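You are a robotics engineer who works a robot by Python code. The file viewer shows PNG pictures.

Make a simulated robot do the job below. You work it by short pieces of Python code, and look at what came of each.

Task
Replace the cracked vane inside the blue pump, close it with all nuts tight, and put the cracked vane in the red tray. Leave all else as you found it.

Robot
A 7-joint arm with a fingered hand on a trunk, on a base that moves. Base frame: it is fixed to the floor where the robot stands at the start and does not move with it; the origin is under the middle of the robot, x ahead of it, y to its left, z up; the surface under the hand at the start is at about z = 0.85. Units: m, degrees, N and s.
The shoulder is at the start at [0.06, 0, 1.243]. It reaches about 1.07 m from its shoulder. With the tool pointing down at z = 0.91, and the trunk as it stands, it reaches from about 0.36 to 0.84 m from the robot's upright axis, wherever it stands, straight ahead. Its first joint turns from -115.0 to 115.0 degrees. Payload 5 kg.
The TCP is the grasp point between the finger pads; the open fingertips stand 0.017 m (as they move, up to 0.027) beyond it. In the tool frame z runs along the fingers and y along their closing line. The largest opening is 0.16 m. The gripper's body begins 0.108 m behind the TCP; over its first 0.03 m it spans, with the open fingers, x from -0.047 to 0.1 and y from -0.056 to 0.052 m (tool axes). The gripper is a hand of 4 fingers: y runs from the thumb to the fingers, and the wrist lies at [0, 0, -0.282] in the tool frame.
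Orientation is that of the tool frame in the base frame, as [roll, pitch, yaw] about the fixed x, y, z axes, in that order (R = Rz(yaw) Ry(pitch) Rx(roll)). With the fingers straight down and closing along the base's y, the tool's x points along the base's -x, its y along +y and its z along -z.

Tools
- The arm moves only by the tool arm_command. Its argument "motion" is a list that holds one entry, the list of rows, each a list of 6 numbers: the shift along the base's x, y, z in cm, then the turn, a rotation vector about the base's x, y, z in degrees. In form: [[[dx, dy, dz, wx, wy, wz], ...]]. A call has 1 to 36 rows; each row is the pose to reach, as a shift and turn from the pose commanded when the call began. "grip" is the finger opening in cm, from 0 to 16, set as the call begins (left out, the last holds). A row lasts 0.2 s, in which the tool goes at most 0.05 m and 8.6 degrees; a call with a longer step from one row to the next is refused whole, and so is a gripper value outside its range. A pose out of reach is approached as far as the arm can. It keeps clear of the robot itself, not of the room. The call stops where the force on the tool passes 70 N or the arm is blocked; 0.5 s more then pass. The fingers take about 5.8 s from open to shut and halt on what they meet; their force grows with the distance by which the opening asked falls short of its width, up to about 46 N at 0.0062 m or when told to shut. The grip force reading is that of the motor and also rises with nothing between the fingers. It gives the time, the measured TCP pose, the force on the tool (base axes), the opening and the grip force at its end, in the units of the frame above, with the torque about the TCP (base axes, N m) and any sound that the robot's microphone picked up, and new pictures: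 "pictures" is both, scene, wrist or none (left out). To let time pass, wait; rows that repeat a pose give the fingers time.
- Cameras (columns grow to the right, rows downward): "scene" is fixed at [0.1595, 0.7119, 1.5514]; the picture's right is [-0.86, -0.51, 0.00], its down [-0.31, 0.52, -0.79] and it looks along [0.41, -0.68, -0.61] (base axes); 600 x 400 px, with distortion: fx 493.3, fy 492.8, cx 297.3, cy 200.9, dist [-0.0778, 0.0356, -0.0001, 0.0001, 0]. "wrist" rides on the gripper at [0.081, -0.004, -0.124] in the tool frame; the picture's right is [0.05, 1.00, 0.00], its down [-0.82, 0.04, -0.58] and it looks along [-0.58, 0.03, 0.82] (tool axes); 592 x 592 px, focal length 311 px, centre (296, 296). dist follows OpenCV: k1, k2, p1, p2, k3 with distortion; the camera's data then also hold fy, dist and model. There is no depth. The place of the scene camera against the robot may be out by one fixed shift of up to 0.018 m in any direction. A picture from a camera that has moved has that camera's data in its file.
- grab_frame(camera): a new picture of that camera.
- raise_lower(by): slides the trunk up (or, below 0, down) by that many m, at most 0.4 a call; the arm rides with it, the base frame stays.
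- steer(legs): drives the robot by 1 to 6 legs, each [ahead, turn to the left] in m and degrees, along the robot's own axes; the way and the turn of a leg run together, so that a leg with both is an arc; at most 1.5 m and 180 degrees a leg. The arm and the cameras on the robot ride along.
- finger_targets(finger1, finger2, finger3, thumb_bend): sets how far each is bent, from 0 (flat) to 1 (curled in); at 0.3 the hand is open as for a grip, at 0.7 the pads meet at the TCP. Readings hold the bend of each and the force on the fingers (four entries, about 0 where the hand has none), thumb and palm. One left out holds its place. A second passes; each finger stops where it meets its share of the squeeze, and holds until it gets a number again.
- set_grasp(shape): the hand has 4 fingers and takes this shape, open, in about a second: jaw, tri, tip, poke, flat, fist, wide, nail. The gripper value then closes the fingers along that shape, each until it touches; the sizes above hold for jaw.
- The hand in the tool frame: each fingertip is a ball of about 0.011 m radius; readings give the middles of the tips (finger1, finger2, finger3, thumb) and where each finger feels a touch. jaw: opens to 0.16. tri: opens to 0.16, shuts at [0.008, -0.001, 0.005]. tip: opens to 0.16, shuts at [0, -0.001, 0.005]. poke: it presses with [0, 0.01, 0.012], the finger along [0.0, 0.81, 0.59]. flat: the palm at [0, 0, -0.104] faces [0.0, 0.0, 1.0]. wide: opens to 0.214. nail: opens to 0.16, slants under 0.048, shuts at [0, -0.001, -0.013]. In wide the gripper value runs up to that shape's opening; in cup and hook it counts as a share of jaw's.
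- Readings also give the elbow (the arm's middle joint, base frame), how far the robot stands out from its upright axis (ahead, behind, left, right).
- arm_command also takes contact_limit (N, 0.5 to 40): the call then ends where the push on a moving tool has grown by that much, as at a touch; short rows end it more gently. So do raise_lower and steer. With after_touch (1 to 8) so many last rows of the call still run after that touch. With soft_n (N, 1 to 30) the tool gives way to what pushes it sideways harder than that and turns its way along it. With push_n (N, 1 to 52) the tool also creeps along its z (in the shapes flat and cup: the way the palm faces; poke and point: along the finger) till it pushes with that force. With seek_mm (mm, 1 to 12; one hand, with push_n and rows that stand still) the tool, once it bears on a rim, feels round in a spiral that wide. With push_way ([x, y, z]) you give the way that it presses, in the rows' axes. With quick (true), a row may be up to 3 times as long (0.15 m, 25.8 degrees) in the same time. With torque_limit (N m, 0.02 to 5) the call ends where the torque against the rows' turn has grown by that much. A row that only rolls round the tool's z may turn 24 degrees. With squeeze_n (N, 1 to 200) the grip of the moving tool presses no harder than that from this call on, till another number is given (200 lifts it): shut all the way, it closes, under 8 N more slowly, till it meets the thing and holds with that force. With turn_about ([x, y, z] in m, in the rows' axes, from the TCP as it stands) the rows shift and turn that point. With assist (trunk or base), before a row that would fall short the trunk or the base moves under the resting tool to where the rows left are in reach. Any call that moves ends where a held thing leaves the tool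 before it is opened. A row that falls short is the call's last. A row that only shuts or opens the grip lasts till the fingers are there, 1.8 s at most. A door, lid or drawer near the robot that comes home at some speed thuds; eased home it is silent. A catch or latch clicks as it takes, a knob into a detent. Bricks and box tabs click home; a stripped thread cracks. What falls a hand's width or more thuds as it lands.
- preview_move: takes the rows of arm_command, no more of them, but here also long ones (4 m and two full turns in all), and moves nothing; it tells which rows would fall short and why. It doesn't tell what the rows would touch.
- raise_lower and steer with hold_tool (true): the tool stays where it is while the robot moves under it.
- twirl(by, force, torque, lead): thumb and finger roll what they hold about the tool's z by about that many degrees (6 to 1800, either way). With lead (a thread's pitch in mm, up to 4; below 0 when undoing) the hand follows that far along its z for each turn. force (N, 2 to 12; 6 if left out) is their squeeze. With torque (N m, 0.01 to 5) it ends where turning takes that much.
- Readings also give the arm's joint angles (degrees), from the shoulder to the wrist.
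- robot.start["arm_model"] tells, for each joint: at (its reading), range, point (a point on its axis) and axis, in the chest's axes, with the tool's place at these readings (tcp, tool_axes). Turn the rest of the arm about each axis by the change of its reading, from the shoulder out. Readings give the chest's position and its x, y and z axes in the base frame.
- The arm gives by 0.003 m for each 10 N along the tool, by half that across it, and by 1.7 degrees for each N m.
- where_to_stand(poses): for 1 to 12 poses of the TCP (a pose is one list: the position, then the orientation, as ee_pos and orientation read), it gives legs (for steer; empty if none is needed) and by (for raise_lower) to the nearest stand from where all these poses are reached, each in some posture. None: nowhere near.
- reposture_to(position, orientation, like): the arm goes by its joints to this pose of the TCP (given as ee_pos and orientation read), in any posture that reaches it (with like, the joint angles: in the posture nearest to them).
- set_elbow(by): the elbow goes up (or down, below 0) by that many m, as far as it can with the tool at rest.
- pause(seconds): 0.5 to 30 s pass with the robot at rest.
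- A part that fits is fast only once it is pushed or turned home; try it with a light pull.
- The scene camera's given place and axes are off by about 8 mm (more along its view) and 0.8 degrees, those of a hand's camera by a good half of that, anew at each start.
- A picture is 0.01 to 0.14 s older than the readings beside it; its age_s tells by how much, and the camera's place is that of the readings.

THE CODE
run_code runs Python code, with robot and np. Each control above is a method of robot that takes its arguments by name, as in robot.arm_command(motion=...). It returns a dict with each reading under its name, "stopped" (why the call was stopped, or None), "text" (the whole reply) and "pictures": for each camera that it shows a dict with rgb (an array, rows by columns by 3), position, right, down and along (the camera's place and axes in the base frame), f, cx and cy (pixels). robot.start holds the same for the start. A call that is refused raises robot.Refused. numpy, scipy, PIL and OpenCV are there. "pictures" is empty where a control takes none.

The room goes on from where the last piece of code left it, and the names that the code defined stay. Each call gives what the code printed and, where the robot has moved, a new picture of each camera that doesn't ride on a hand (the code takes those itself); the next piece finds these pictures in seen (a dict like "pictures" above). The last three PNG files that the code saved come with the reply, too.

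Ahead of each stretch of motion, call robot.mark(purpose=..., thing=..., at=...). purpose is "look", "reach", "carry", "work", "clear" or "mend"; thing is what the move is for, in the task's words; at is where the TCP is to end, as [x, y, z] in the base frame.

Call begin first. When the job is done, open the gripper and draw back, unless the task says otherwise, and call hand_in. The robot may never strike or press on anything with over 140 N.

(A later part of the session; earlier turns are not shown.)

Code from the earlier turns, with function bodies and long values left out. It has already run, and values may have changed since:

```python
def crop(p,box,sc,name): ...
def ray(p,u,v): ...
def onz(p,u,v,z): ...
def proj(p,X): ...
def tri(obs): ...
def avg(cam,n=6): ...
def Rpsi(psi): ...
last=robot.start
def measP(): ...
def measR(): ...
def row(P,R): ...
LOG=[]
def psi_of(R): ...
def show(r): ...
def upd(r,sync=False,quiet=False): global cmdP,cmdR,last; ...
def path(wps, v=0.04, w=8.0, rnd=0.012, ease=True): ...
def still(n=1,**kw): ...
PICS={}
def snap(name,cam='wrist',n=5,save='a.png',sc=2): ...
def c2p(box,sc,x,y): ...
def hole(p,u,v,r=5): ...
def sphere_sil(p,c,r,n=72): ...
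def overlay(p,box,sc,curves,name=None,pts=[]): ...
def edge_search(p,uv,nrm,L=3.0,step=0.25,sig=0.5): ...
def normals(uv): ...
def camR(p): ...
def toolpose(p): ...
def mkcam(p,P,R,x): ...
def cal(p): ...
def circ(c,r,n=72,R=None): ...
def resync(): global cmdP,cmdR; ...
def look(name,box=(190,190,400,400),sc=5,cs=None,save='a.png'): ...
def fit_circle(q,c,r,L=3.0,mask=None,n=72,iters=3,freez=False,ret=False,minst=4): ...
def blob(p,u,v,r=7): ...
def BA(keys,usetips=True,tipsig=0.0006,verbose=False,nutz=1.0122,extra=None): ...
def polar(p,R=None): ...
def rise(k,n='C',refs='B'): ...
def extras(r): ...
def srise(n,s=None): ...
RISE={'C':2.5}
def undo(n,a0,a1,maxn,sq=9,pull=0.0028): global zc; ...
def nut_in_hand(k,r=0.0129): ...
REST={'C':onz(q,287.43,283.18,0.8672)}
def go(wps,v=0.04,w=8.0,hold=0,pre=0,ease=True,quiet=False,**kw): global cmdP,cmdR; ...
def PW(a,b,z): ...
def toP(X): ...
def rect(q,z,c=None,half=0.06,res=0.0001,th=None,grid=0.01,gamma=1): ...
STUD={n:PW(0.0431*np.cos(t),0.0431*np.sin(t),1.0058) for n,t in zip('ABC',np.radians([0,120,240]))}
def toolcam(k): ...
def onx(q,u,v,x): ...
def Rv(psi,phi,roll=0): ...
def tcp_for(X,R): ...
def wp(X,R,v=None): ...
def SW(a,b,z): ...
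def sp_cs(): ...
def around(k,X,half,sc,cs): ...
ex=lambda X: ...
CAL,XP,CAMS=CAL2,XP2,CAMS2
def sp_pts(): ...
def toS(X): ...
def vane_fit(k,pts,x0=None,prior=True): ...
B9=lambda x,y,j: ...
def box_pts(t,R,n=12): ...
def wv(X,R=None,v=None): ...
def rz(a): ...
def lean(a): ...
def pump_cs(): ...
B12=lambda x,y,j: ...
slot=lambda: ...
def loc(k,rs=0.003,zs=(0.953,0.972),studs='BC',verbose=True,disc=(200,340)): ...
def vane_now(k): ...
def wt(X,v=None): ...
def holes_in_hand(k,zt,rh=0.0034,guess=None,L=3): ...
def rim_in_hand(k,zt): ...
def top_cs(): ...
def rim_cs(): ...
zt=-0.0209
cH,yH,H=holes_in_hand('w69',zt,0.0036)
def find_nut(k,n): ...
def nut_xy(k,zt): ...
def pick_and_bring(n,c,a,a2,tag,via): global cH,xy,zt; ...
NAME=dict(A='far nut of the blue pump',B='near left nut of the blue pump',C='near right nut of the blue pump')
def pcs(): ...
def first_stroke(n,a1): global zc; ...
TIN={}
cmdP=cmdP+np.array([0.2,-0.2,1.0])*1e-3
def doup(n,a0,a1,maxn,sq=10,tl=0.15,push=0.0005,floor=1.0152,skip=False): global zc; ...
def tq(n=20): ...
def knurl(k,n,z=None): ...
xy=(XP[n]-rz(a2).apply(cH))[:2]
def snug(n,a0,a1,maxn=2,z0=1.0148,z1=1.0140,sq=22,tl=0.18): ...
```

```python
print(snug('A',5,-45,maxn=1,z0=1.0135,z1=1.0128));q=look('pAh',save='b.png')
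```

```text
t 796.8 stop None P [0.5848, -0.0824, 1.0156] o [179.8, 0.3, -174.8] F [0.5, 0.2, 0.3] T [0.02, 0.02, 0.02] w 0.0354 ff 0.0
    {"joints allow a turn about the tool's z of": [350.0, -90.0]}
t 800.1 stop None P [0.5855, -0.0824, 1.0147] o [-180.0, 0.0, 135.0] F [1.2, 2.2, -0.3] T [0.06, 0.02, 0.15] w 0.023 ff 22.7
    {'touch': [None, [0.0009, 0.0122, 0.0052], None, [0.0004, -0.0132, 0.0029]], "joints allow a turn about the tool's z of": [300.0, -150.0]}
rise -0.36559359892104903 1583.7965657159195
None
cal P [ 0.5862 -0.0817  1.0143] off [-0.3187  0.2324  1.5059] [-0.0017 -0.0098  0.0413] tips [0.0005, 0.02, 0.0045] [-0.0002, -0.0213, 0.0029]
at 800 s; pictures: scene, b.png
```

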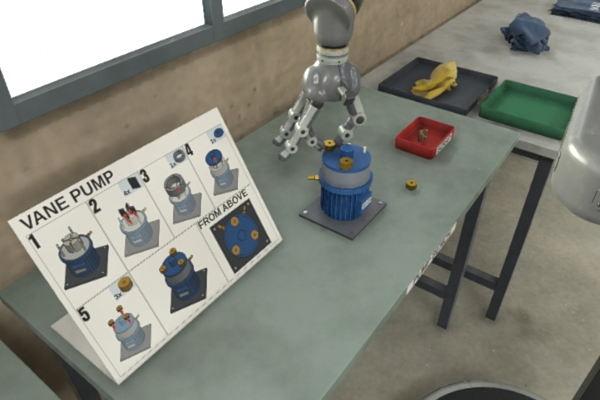

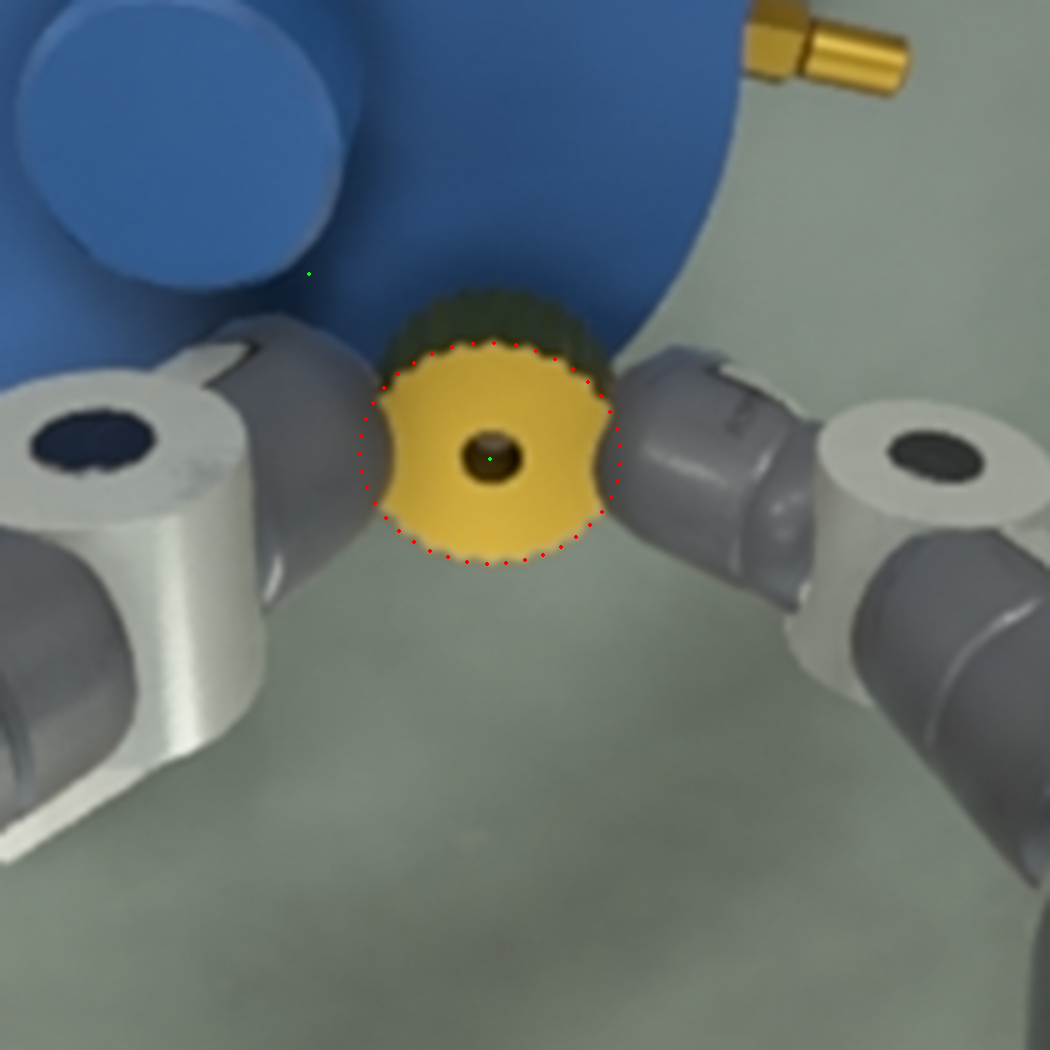

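```python
from scipy.ndimage import map_coordinates, gaussian_filter1d as gf
def rimsig(k,n,z=None):
    q=cal(k);z=z or XP[n][2]
    h=hole(q,*hole(q,*proj(q,[*XP[n][:2],z])[0],11),8);c=onz(q,*h,z)
    a=psi_of(q['R']);th=np.radians(np.arange(0,360,0.5));g=q['rgb'].astype(float)[...,0]
    out=[]
    for rr in (0.0121,0.0124,0.0127,0.013,0.0133):
        uv=proj(q,np.stack([c[0]+rr*np.cos(th),c[1]+rr*np.sin(th),np.full_like(th,z)],1));out.append(map_coordinates(g,[uv[:,1],uv[:,0]],order=3))
    s=np.mean(out,0);s=s-gf(s,16,mode='wrap');res={}
    for nm,o in(('far',0),('near',180)):
        w=np.clip(np.cos(th-np.radians(a+o))-0.6,0,None)
        res[nm]={N:(int(np.abs((s*w*np.exp(-1j*N*th)).sum())),int(np.degrees(np.angle((s*w*np.exp(-1j*N*th)).sum())))) for N in (22,24,26,28,30)}
    print(k,res)
for k in('pAf','pAg','pAh'):rimsig(k,'A')
for k in('r1','r2','r3','r4'):rimsig(k,'B')
```

```text
pAf {'far': {22: (198, 88), 24: (293, -177), 26: (229, -81), 28: (85, 28), 30: (25, -157)}, 'near': {22: (489, 76), 24: (676, 171), 26: (471, -95), 28: (115, 1), 30: (50, -84)}}
pAg {'far': {22: (205, 175), 24: (274, -93), 26: (182, 0), 28: (35, 116), 30: (35, -23)}, 'near': {22: (459, 170), 24: (646, -96), 26: (456, -4), 28: (114, 93), 30: (54, -5)}}
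pAh {'far': {22: (218, -116), 24: (301, -21), 26: (214, 71), 28: (63, 163), 30: (9, 122)}, 'near': {22: (428, -122), 24: (645, -26), 26: (486, 67), 28: (149, 161), 30: (36, 95)}}
r1 {'far': {22: (385, 34), 24: (571, 77), 26: (404, 121), 28: (106, 166), 30: (25, 8)}, 'near': {22: (289, 26), 24: (472, 68), 26: (349, 111), 28: (81, 164), 30: (43, -6)}}
r2 {'far': {22: (223, -117), 24: (317, 93), 26: (222, -55), 28: (55, 147), 30: (16, -153)}, 'near': {22: (110, 178), 24: (167, 46), 26: (138, -99), 28: (68, 99), 30: (24, -70)}}
r3 {'far': {22: (370, -42), 24: (554, 78), 26: (405, -160), 28: (110, -43), 30: (33, -86)}, 'near': {22: (125, -66), 24: (239, 71), 26: (201, -157), 28: (64, -27), 30: (20, -70)}}
r4 {'far': {22: (239, 137), 24: (314, -39), 26: (218, 142), 28: (56, -40), 30: (22, -32)}, 'near': {22: (6, -129), 24: (32, -55), 26: (52, 136), 28: (29, -20), 30: (16, -74)}}
at 800 s; pictures: none, as the robot has not moved
```

```python
for l in LOG[:40]:
    print(l['t'],l['ee_pos'],l['orientation'][2],l['wrist_torque'][2],l['gripper_width'],l['finger_force'],(l['stopped'] or '')[:90])
print([ (l['t'],k,l[k]) for l in LOG for k in l if 'sound' in k or 'heard' in k])
```

```text
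0.9 [0.3355, -0.3832, 1.1317] -179.9 -0.01 0.16 0.0 
2.8 [0.4455, -0.1809, 1.1248] -158.2 -0.01 0.0618 0.1 
3.5 [0.4457, -0.1812, 1.125] -158.2 -0.04 0.0788 0.0 
5.2 [0.5199, -0.1198, 1.0606] -126.0 0.03 0.045 0.1 
6.5 [0.5212, -0.1164, 1.0209] -124.6 0.02 0.0353 0.0 
7.6 [0.5196, -0.1141, 1.0295] -124.7 -0.04 0.0451 0.0 
9.3 [0.5199, -0.1144, 1.0119] -124.7 -0.02 0.0425 0.0 
10.0 [0.5194, -0.1126, 1.0125] -124.7 -0.01 0.031 1.1 
76.8 [0.5192, -0.1138, 1.0145] -95.8 -0.02 0.0328 0.2 
78.1 [0.5193, -0.1159, 1.0132] -145.5 0.0 0.033 0.1 
78.8 [0.5175, -0.1145, 1.0153] -144.6 -0.03 0.029 0.0 
147.7 [0.5183, -0.1154, 1.0149] -104.7 -0.03 0.0478 0.0 
149.2 [0.5213, -0.1139, 1.0162] -174.9 0.01 0.0362 0.1 
150.7 [0.521, -0.1137, 1.0158] -174.7 0.02 0.0225 9.1 
152.2 [0.5192, -0.1143, 1.0171] -94.5 -0.01 0.0214 9.0 
154.8 [0.5197, -0.1138, 1.0139] -175.1 -0.01 0.0333 0.0 
157.4 [0.5194, -0.1129, 1.0156] -94.5 -0.06 0.0184 9.0 
160.8 [0.5196, -0.113, 1.0152] -175.1 -0.01 0.0344 0.0 
163.8 [0.5194, -0.1129, 1.0145] -94.6 -0.06 0.0199 8.6 
166.2 [0.5196, -0.1127, 1.0145] -175.3 0.06 0.0336 0.1 
168.8 [0.5181, -0.1132, 1.0173] -94.4 0.01 0.019 9.0 
172.1 [0.5186, -0.1142, 1.0145] -175.0 0.02 0.0332 0.0 
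174.6 [0.519, -0.1134, 1.0164] -94.7 -0.02 0.0199 8.7 
177.1 [0.5187, -0.1143, 1.0147] -175.2 -0.02 0.0329 0.1 
179.7 [0.518, -0.115, 1.0178] -94.9 -0.01 0.0212 8.3 
183.1 [0.5183, -0.1149, 1.0161] -175.2 0.0 0.0345 0.0 
185.8 [0.5188, -0.1145, 1.0167] -95.2 -0.03 0.0202 8.9 
189.1 [0.5189, -0.1155, 1.0156] -175.0 0.0 0.0353 0.0 
191.8 [0.5199, -0.1142, 1.0176] -94.9 -0.05 0.0207 9.6 
195.2 [0.5189, -0.1144, 1.0166] -175.1 -0.01 0.0341 0.0 
197.7 [0.5193, -0.1143, 1.0185] -94.9 0.01 0.0207 8.7 
200.4 [0.4441, -0.2366, 0.8866] -119.8 0.02 0.0207 9.1 
202.6 [0.4449, -0.2376, 0.8684] -119.9 -0.02 0.0208 8.9 stopped in row 9: the force on the tool changed by as much as was asked; the commanded pos
204.1 [0.445, -0.2377, 0.8684] -119.9 0.02 0.0485 5.8 
204.8 [0.4429, -0.2337, 0.8861] -119.9 0.02 0.0404 0.0 stopped in row 2: the held thing left the tool; the commanded pose is now the measured one
208.7 [0.5865, -0.0836, 1.0321] 130.1 0.06 0.0417 0.1 
209.7 [0.5867, -0.0826, 1.0116] 135.1 0.01 0.0417 0.1 
211.4 [0.587, -0.0818, 1.0122] 135.1 0.03 0.0222 25.2 
212.6 [0.5869, -0.0818, 1.0127] 140.0 0.0 0.0218 25.2 
213.1 [0.5871, -0.0818, 1.0127] 144.7 0.05 0.0217 25.0 
[]
at 800 s; pictures: none, as the robot has not moved
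```

```python
for l in LOG[37:50]:
    print(l['t'],l['ee_pos'],l['orientation'][2],l['wrist_torque'][2],l['gripper_width'],l['finger_force'],l.get('touch'),(l['stopped'] or '')[:90])
print()
i0=[i for i,l in enumerate(LOG) if abs(l['ee_pos'][1]+0.0397)<0.004 and abs(l['ee_pos'][0]-0.5256)<0.004][0]
for l in LOG[i0:i0+8]:
    print(l['t'],l['ee_pos'],l['orientation'][2],l['wrist_torque'][2],l['gripper_width'],l['finger_force'],l.get('touch'),(l['stopped'] or '')[:90])
print(list(PICS))
```

```text
211.4 [0.587, -0.0818, 1.0122] 135.1 0.03 0.0222 25.2 [None, [-0.0008, 0.0131, 0.0054], None, [0.0005, -0.0135, 0.003]] 
212.6 [0.5869, -0.0818, 1.0127] 140.0 0.0 0.0218 25.2 [None, [-0.0016, 0.0133, 0.0064], None, [0.0007, -0.0136, 0.003]] 
213.1 [0.5871, -0.0818, 1.0127] 144.7 0.05 0.0217 25.0 [None, [-0.0012, 0.0131, 0.0062], None, [0.0013, -0.0125, 0.0028]] 
213.7 [0.587, -0.0807, 1.0132] 150.2 0.0 0.0218 24.8 [None, [-0.0011, 0.0129, 0.0058], None, [0.0014, -0.0135, 0.0026]] 
215.1 [0.5866, -0.0812, 1.0135] -139.9 -0.05 0.0205 9.5 [None, [-0.0007, 0.0122, 0.0059], None, [0.0001, -0.0121, 0.0048]] 
217.7 [0.5873, -0.0828, 1.0147] 134.6 0.0 0.0339 0.1 None 
220.7 [0.5867, -0.0812, 1.0147] -139.9 -0.03 0.0202 9.0 [None, [0.0006, 0.0127, 0.0055], None, [0.0, -0.0124, 0.0036]] 
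224.1 [0.5871, -0.0813, 1.0131] 135.2 0.01 0.0332 0.1 None 
226.8 [0.5871, -0.0824, 1.0142] -140.0 0.02 0.0193 8.3 [None, [0.0005, 0.0125, 0.0069], None, [-0.0004, -0.0129, 0.0042]] 
229.8 [0.5864, -0.0835, 1.0125] 134.8 -0.01 0.0344 0.1 [None, None, None, [0.0009, -0.0348, 0.0192]] 
232.7 [0.5863, -0.0816, 1.0138] -139.9 -0.03 0.0223 8.9 [None, [0.0005, 0.0125, 0.0054], None, [-0.0009, -0.013, 0.0044]] 
235.2 [0.5867, -0.0817, 1.0131] 134.7 -0.02 0.0343 0.0 None 
238.2 [0.5876, -0.0812, 1.014] -139.9 0.0 0.0213 9.2 [None, [0.0002, 0.0134, 0.0059], None, [0.0018, -0.013, 0.0033]] 

326.4 [0.525, -0.0397, 1.0318] 74.9 0.0 0.0414 0.0 None 
327.5 [0.5264, -0.0404, 1.0149] 74.9 -0.01 0.0414 0.1 None 
330.4 [0.5256, -0.039, 1.014] 160.1 -0.05 0.0216 19.6 [None, [0.0002, 0.0124, 0.0058], None, [0.0012, -0.013, 0.0028]] 
333.1 [0.5247, -0.0415, 1.0136] 73.1 -0.01 0.035 0.2 None 
336.1 [0.5247, -0.0392, 1.0151] 158.4 -0.01 0.0208 9.3 [None, [0.0, 0.0121, 0.0057], None, [-0.0014, -0.0131, 0.0044]] 
338.7 [0.5258, -0.0404, 1.0132] 72.8 0.01 0.0348 0.1 None 
341.7 [0.5252, -0.04, 1.0151] 158.1 -0.04 0.0211 9.0 [None, [0.001, 0.0132, 0.0068], None, [-0.0012, -0.0128, 0.0035]] 
344.8 [0.5259, -0.0395, 1.0142] 72.8 -0.03 0.0338 0.1 None 
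['w0', 's0', 'w1', 's1', 'w1b', 'w2', 's2', 'w3', 's3', 'w4', 'w5', 'w6', 'w7', 'w8', 's8', 'w9', 'w10', '_', 'w11', 'w12', 'w13', 's13', 'w14', 'w15', 'w16', 'w17', 'w18', 'w19', 'w20', 'w21', 'w22', 'w23', 'w24', 's_cover', 'w25', 'w26', 'w27', 's27', 'w28', 'w29', 's29', 'w30', 'w31', 's31', 'w32', 'w33', 'w34', 'w35', 's35', 'w36', 'w37', 'w38', 's38', 'w39', 's39', 'w40', 'w41', 'w42', 's42', 'w43', 's43', 'w44', 'w45', 'w46', 'w47', 'w48', 'w49', 'w50', 'w51', 'w52', 'w53', 'w54', 'w55', 's55', 'w56', 'w57', 'w58', 'w59', 'w60', 'w61', 's61', 'w62', 'w63', 'w64', 'w65', 'w66', 'w67', 'w68', 'w69', 'w70', 'w71', 'w72', 'nBa', 'nBb', 'nBc', 'nBd', 's', 'nBe', 'nBf', 'r0', 's_r0', 'r1', 'r2', 'r3', 'r4', 'kA', 'pAa', 'pAb', 'pAc', 'pAd', 'pAe', 'pAf', 'pAg', 'pAh']
at 800 s; pictures: none, as the robot has not moved
```

```python
xyA=XP['A'][:2]
r=go([((*xyA,1.0128),7.5)],w=22,pre=1,grip=3.5)
q=look('pAi',save='a.png');rimsig('pAi','A');print('rise',srise('A',avg('scene',24)))
assert not r['stopped'] and np.linalg.norm(r['wrist_force'])<4
dz=min(0,1.0130-last['ee_pos'][2]);z1=1.0128+dz
r=go([((*xyA,z1),7.5,0.0005),((*xyA,z1),-45)],w=4,grip=0,squeeze_n=38,torque_limit=0.32)
q=look('pAj',save='b.png');rimsig('pAj','A');print('rise',srise('A',avg('scene',24)),psi_of(measR()));print(r['text'])
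```

```text
t 802.3 stop None P [0.5862, -0.0813, 1.0141] o [-179.9, 0.1, -172.2] F [-0.3, -0.2, -1.5] T [-0.01, -0.04, 0.02] w 0.0363 ff 0.1
    {"joints allow a turn about the tool's z of": [360.0, -90.0]}
cal P [ 0.587  -0.0813  1.0143] off [0.4912 0.5749 1.508 ] [-0.1118 -0.0319  0.2737] tips [0.0003, 0.0283, 0.0061] [-0.0002, -0.0299, 0.0042]
pAi {'far': {22: (312, -26), 24: (413, -39), 26: (287, -53), 28: (79, -66), 30: (22, 140)}, 'near': {22: (472, -30), 24: (729, -40), 26: (543, -53), 28: (128, -64), 30: (89, 88)}}
rise -1.6216324442490786
t 809.2 stop None P [0.5859, -0.0819, 1.0123] o [179.8, -0.2, 135.5] F [2.0, 1.5, 0.0] T [0.02, -0.06, 0.29] w 0.023 ff 37.5
    {'touch': [None, [0.0007, 0.0116, 0.0054], None, [-0.0003, -0.0129, 0.0026]], "joints allow a turn about the tool's z of": [300.0, -150.0]}
cal P [ 0.5865 -0.0814  1.012 ] off [-0.0539  0.5094  0.2561] [ 0.2504 -0.0452  0.523 ] tips [-0.0007, 0.0191, 0.0054] [-0.0004, -0.0225, 0.0035]
pAj {'far': {22: (210, -167), 24: (293, -77), 26: (202, 13), 28: (50, 118), 30: (30, -30)}, 'near': {22: (393, -168), 24: (655, -80), 26: (527, 9), 28: (165, 99), 30: (67, 5)}}
rise -0.3836216284894334 -44.500355156447334
t: 809.2
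ee_pos: [0.5859, -0.0819, 1.0123]
orientation: [179.8, -0.2, 135.5]
wrist_force: [2.0, 1.5, 0.0]
wrist_torque: [0.02, -0.06, 0.29]
gripper_width: 0.023
finger_force: 37.5
shape: tip
bend: [0.27, 0.66, 0.18, 0.64]
finger forces: [0.0, 35.8, 0.0, 0.0, 33.6, 0.1]
fingertips: [[0.0306, 0.0942, 0.0053], [-0.0007, 0.0191, 0.0054], [-0.0299, 0.103, 0.0031], [-0.0004, -0.0225, 0.0035]]
touch: [-, [0.0007, 0.0116, 0.0054], -, [-0.0003, -0.0129, 0.0026]]
joint angles: [23.9, 47.0, 18.6, 104.9, -35.0, 37.3, -44.2]
elbow: [0.3482, -0.1177, 1.6099]
joints allow a turn about the tool's z of: [300.0, -150.0]
trunk travel left (down, up): [-0.98, 0.01]
robot x, y, heading: [-0.0005, 0.0013, -0.0]
stands out: [0.698, 0.302, 0.345, 0.345]
chest position: [0.0, 0.0008, 1.3711]
chest axes: [[1.0, 0.0001, -0.0003], [-0.0001, 1.0, -0.0002], [0.0003, 0.0002, 1.0]]
at 809 s; pictures: scene, a.png, b.png
```

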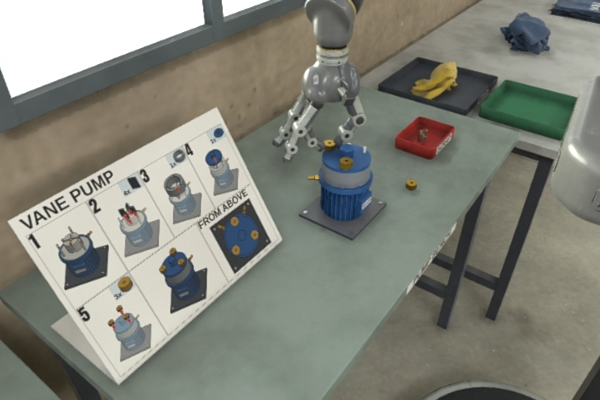

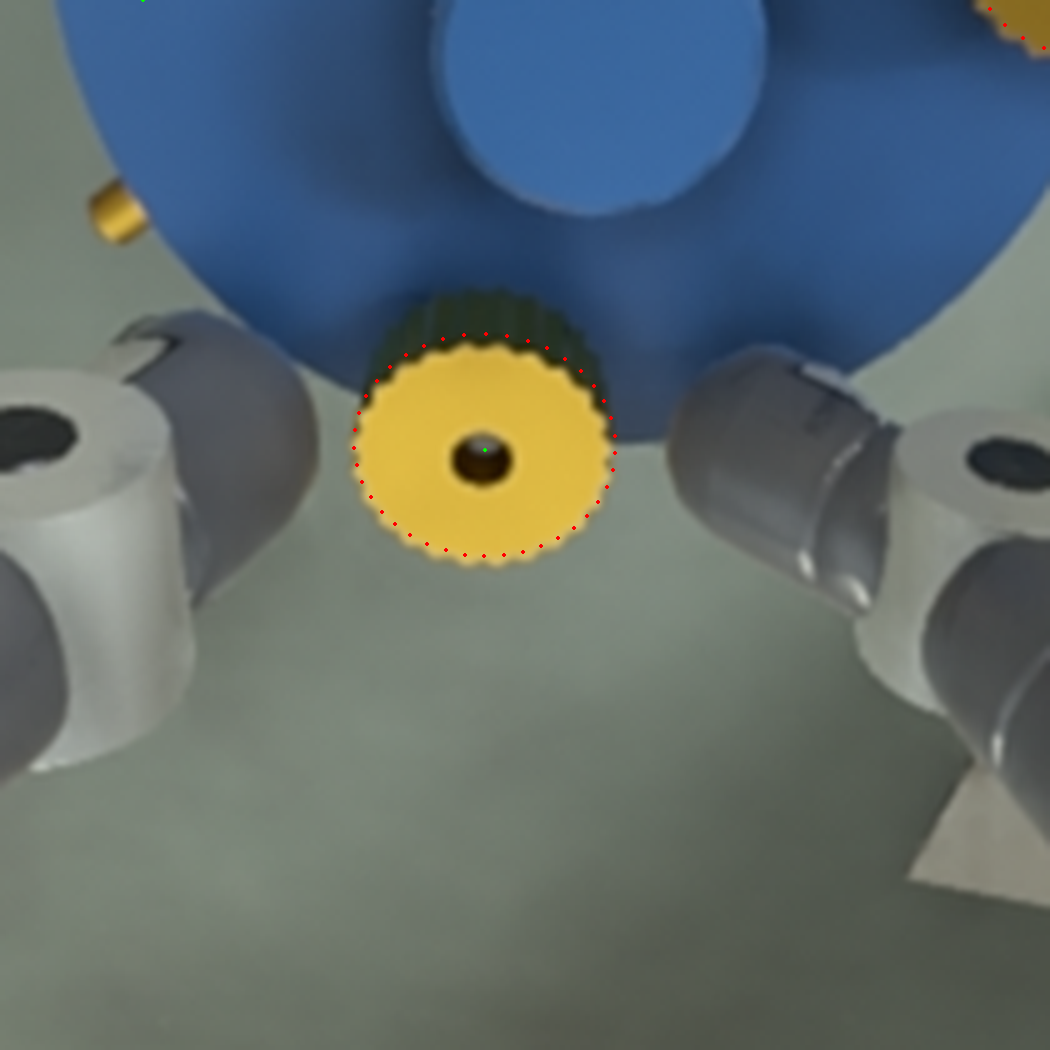

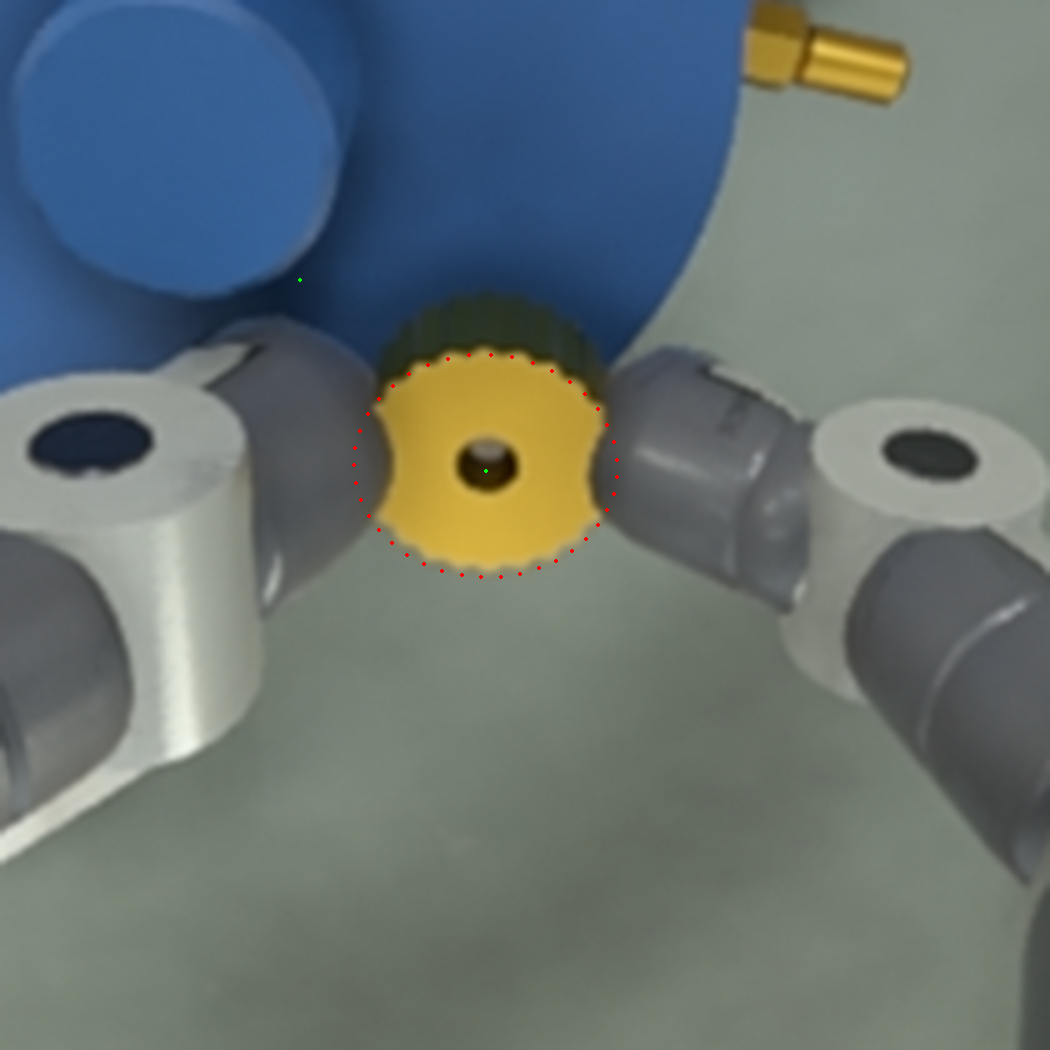

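```python
robot.mark(purpose='clear',thing=NAME['A'],at=[*xyA,1.05])
r=go([((*xyA,1.016),None,0.002),((*xyA,1.03),None,0.012),((*xyA,1.05),-40,0.02)],pre=2,grip=4.4)
assert not r['stopped'] and np.linalg.norm(r['wrist_force'])<4
x,y=REST['C'][:2];a=60
robot.mark(purpose='reach',thing=NAME['C'],at=[x,y,0.8695])
r=go([((0.50,-0.18,1.052),15),((x,y,0.98),a),((x,y,0.91),a),((x,y,0.892),a,0.014)])
q=look('kC',save='a.png',cs=[circ(np.array([x,y,0.8675]),0.013,40)]);c=find_nut('kC','C');print(REST['C'],last['joint angles'])
s=avg('scene',16);RISE['A']=-0.3;print(srise('A',s),srise('B',s))
```

```text
t 812.1 stop None P [0.586, -0.0806, 1.0492] o [-179.7, 0.0, 140.0] F [0.1, 0.0, 0.0] T [-0.03, 0.04, -0.01] w 0.0452 ff 0.0
    {"joints allow a turn about the tool's z of": [320.0, -140.0]}
t 816.0 stop None P [0.445, -0.2375, 0.893] o [180.0, 0.1, -120.2] F [-0.1, 0.2, -0.1] T [0.02, 0.01, 0.0] w 0.0452 ff 0.0
    {"joints allow a turn about the tool's z of": [360.0, -40.0]}
cal P [ 0.4456 -0.2373  0.8933] off [-0.1288 -0.5741  1.3169] [ 0.0471  0.0393 -0.219 ] tips [-0.0002, 0.0322, 0.0056] [0.0, -0.0346, 0.0041]
nut [ 0.4459 -0.2356  0.8675] rel [  0.3508   1.751  -25.8169]
[ 0.4457 -0.2368  0.8672] [52.2, 59.6, 22.4, 113.6, -72.1, 24.4, -131.9]
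0.013709470764770514 -0.08988175675675336
at 816 s; pictures: scene, a.png
```

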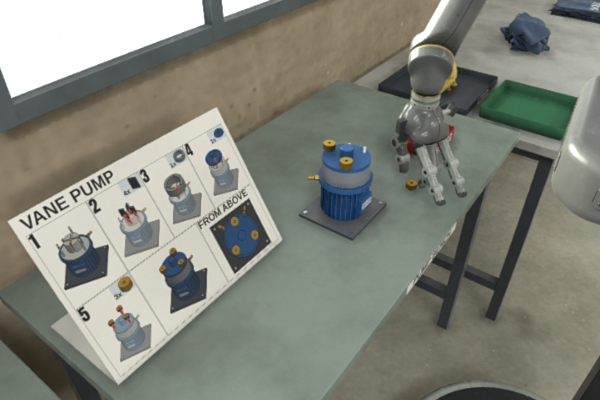

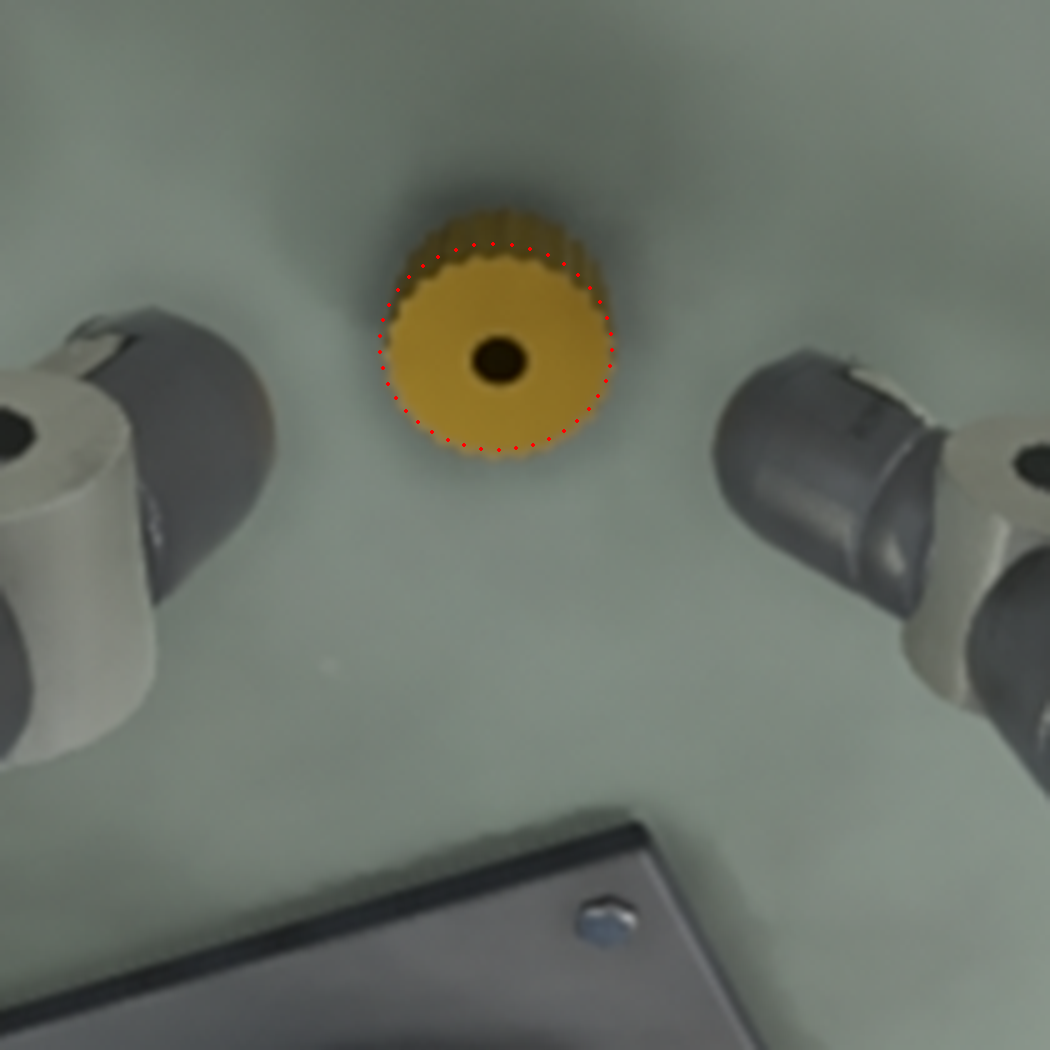

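```python
via=[((0.447,-0.23,1.01),64),((0.47,-0.19,1.055),72),((0.512,-0.126,1.058),83)]
rows,_,_=path([((x,y,0.91),60)]+via+[((*XP['C'][:2],1.048),85,0.025),((*XP['C'][:2],1.016),85,0.01)])
pv=robot.preview_move(motion=[np.round(rows,4).tolist()]);print(pv['text'])
```

```text
every row is in reach
fingertips at the last pose, as now bent (base frame): [[0.392, -0.133, 1.032], [0.486, -0.111, 1.011], [0.397, -0.073, 1.032], [0.553, -0.117, 1.013]]
at 816 s; pictures: scene
```

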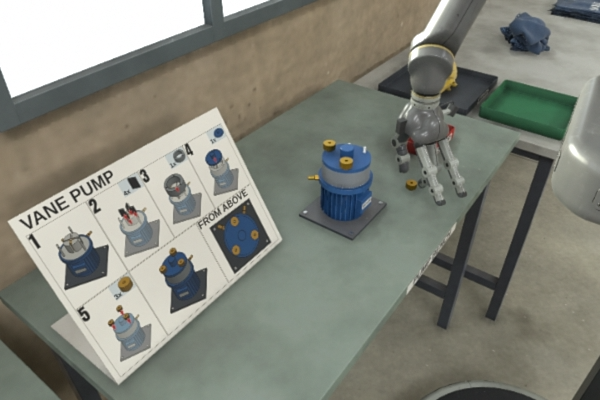

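```python
pick_and_bring('C',(2*c+REST['C'])/3,60,85,'pC',via)
print(zt,cH,xy,last['joint angles'])
```

```text
t 817.1 stop None P [0.4464, -0.2372, 0.8699] o [179.9, 0.1, -120.3] F [-0.6, -0.4, -0.3] T [0.0, -0.04, -0.01] w 0.0452 ff 0.1
    {"joints allow a turn about the tool's z of": [360.0, -40.0]}
t 819.0 stop None P [0.4463, -0.237, 0.8701] o [180.0, 0.1, -120.2] F [1.0, 0.2, 0.1] T [0.01, -0.01, 0.0] w 0.0228 ff 10.4
    {'mean force': [-0.07, -0.02, 0.11], 'touch': [None, [-0.0003, 0.0127, 0.0059], None, [-0.0002, -0.0129, 0.0033]], "joints allow a turn about the tool's z of": [360.0, -40.0]}
cal P [ 0.4461 -0.2372  0.87  ] off [ 0.2278 -1.2388  0.4599] [ 0.0835 -0.0227 -0.2783] tips [-0.0002, 0.021, 0.0059] [-0.0006, -0.0232, 0.0042]
pCa hole [288.1 282.4] in hand [ 0.7553  0.2993 -2.4599]
t 821.9 stop None P [0.5197, -0.1159, 1.0343] o [-179.9, 0.1, -95.0] F [-0.3, -0.1, -0.7] T [-0.02, 0.0, 0.0] w 0.0227 ff 10.0
    {'touch': [None, [-0.0007, 0.0133, 0.0061], None, [0.0004, -0.013, 0.0046]], "joints allow a turn about the tool's z of": [360.0, -20.0]}
cal P [ 0.52   -0.1156  1.0331] off [ 0.1519 -1.2116  1.1226] [ 0.1654 -0.1879 -0.0038] tips [-0.0002, 0.021, 0.0059] [-0.0006, -0.0232, 0.0042]
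pCb hole [288.  282.5] in hand [ 0.7944  0.2613 -2.4599]
-0.0024599387600344746 [ 0.0008  0.0003 -0.0025] [ 0.5198 -0.1143] [49.4, 47.3, 41.8, 116.8, -64.9, 43.1, -157.0]
at 822 s; pictures: scene, b.png, a.png
```

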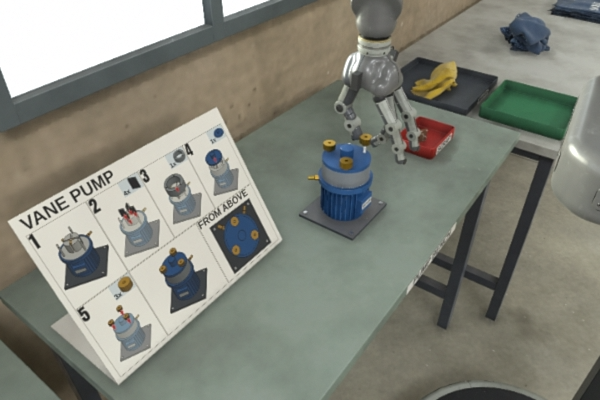

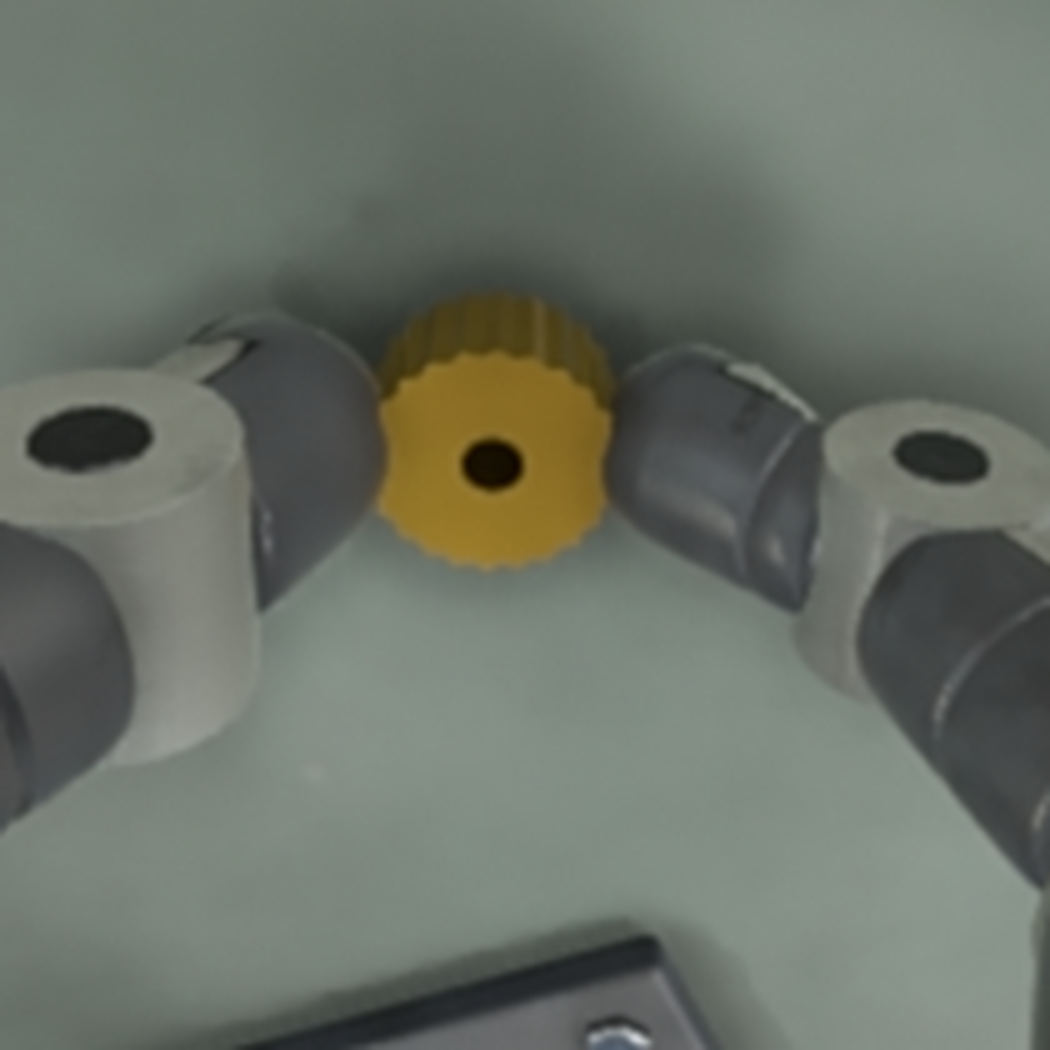

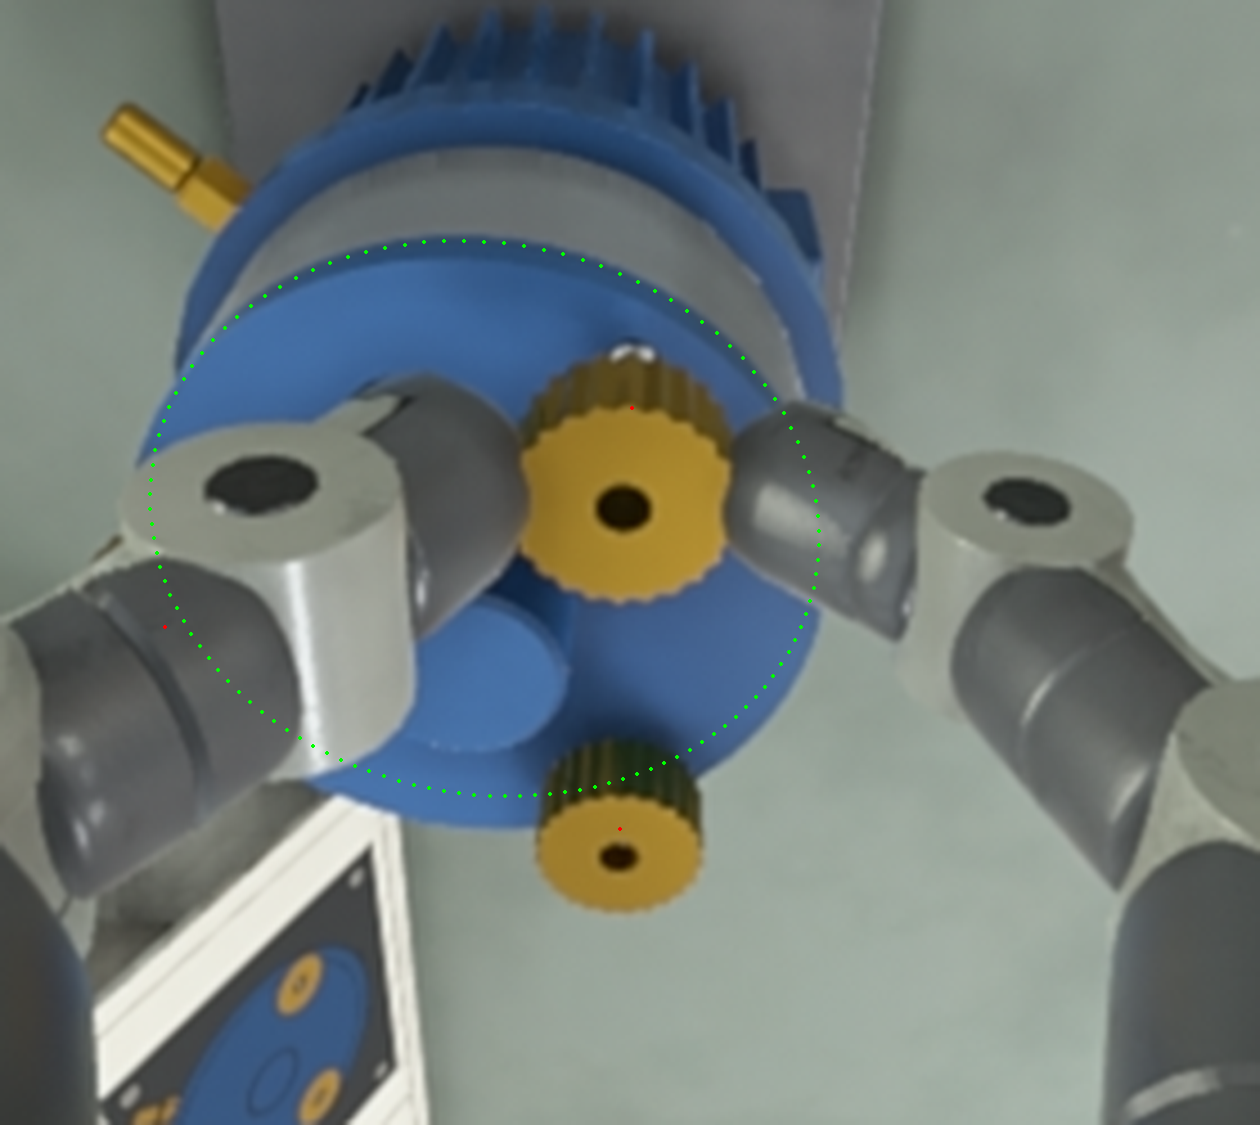

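```python
n='C';a2=85
xy=(XP[n]-rz(a2).apply(cH))[:2]+[0,0.0008];print(xy,STUD[n])
r=go([((*xy,1.028),a2,0.002),((*xy,1.0150),a2,0.0018)],contact_limit=3.5)
q=look('pCc',save='a.png');nut_xy('pCc',zt);print(cmdP)
```

```text
[ 0.5198 -0.1136] [ 0.5194 -0.1138  1.0058]
t 824.9 stop stopped in row 11: the force on the tool changed by as much as was asked; the commanded pose now lies on the row's line, as far along as the tool got P [0.5197, -0.1142, 1.018] o [-179.9, 0.1, -95.1] F [-0.6, -0.7, 1.1] T [-0.01, -0.01, -0.02] w 0.0228 ff 10.1
    {'touch': [None, [0.0, 0.0135, 0.0064], None, [0.0006, -0.0134, 0.0044]], "joints allow a turn about the tool's z of": [360.0, -20.0], 'stopped in row 11': "the force on the tool changed by as much as was asked; the commanded pose now lies on the row's line, as far along as the tool got"}
cal P [ 0.5201 -0.1141  1.0174] off [ 0.2828 -0.551  -0.6484] [ 0.1435 -0.1468 -0.0518] tips [-0.0004, 0.0199, 0.0065] [-0.0006, -0.0232, 0.0042]
pCc hole [287.9 282.6] in hand [ 0.8758  0.2061 -2.4599]
[ 0.5198 -0.1136  1.018 ]
at 825 s; pictures: scene, a.png
```

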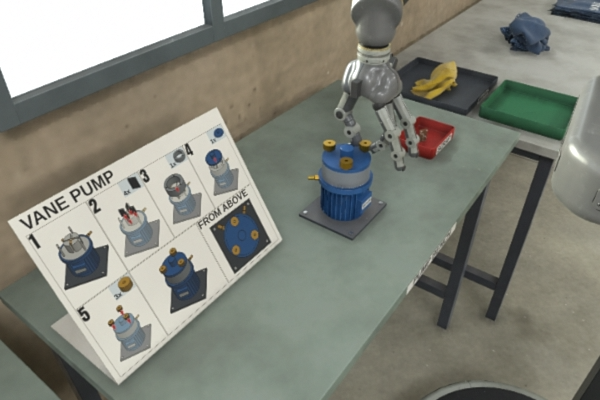

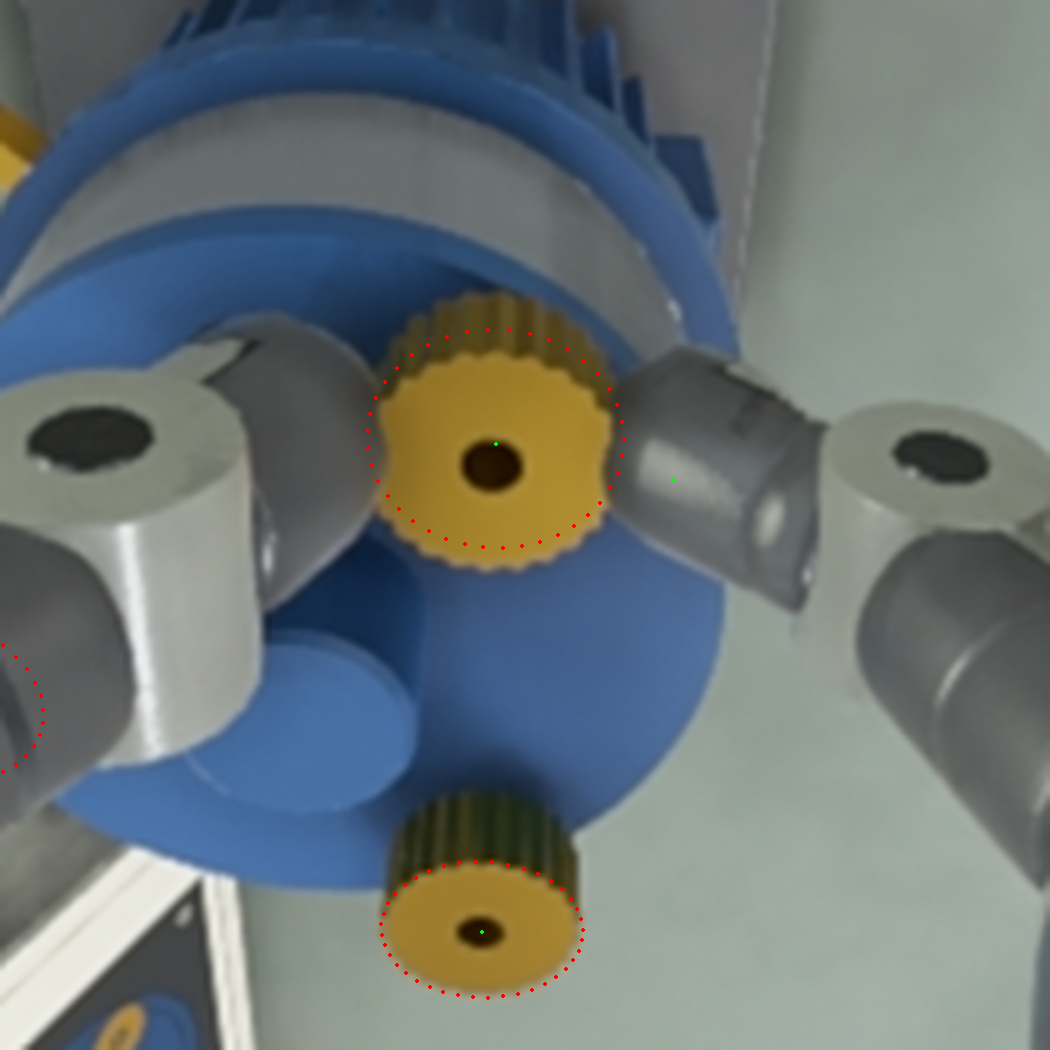

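```python
first_stroke('C',5);TIN['C']=80
q=look('pCd',save='a.png');nut_xy('pCd',zt)
RISE['C']=4.0;print('rise',srise('C'))
if np.linalg.norm(last['wrist_force'])<10:
    print(doup('C',85,5,4),TIN);RISE['C']=3.0;print('rise',srise('C'))
    q=look('pCe',save='b.png')
```

```text
t 826.6 stop None P [0.5192, -0.1137, 1.0176] o [179.9, 0.4, -175.4] F [0.7, -1.8, 2.2] T [0.0, 0.01, 0.03] w 0.0222 ff 9.7
    {'touch': [None, [-0.0001, 0.0124, 0.0061], None, [0.0001, -0.0119, 0.0039]], "joints allow a turn about the tool's z of": [360.0, -100.0]}
cal P [ 0.5192 -0.1135  1.0174] off [0.3215 0.3425 0.1726] [ 0.2072 -0.3647 -0.488 ] tips [-0.0004, 0.0199, 0.0065] [-0.0006, -0.0232, 0.0042]
pCd hole [287.6 283. ] in hand [ 1.0852  0.0718 -2.4599]
rise 0.38085518745082964
0 831.7 1.0168 1.0165 [0.5201, -0.1137, 1.0159] 4.7 [-1.2, 1.8, 1.1] 0.01 0.0236 9.5 [287.5 283.2] {}
1 836.8 1.0166 1.0161 [0.5196, -0.1137, 1.0156] 4.8 [-1.6, 0.6, 0.8] 0.04 0.0225 10.0 [287.1 283. ] {}
2 841.9 1.0164 1.0157 [0.5185, -0.1144, 1.0146] 4.8 [-0.3, -0.6, 0.3] 0.0 0.0203 9.7 [288.8 285.1] {}
3 847.1 1.0161 1.0166 [0.5186, -0.1147, 1.014] 4.8 [0.0, -0.2, 0.2] 0.0 0.0228 9.8 [288.  283.6] {}
None {'B': np.float64(1618.5008224095736), 'A': np.float64(1583.7965657159195), 'C': np.float64(400.89965352900686)}
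rise 0.38561442597268325
cal P [ 0.519  -0.1137  1.0144] off [-0.6042 -0.1849 -1.2398] [ 0.0066 -0.0612 -0.1785] tips [0.0, 0.0217, 0.0054] [0.0003, -0.0234, 0.0041]
at 847 s; pictures: scene, a.png, b.png
```

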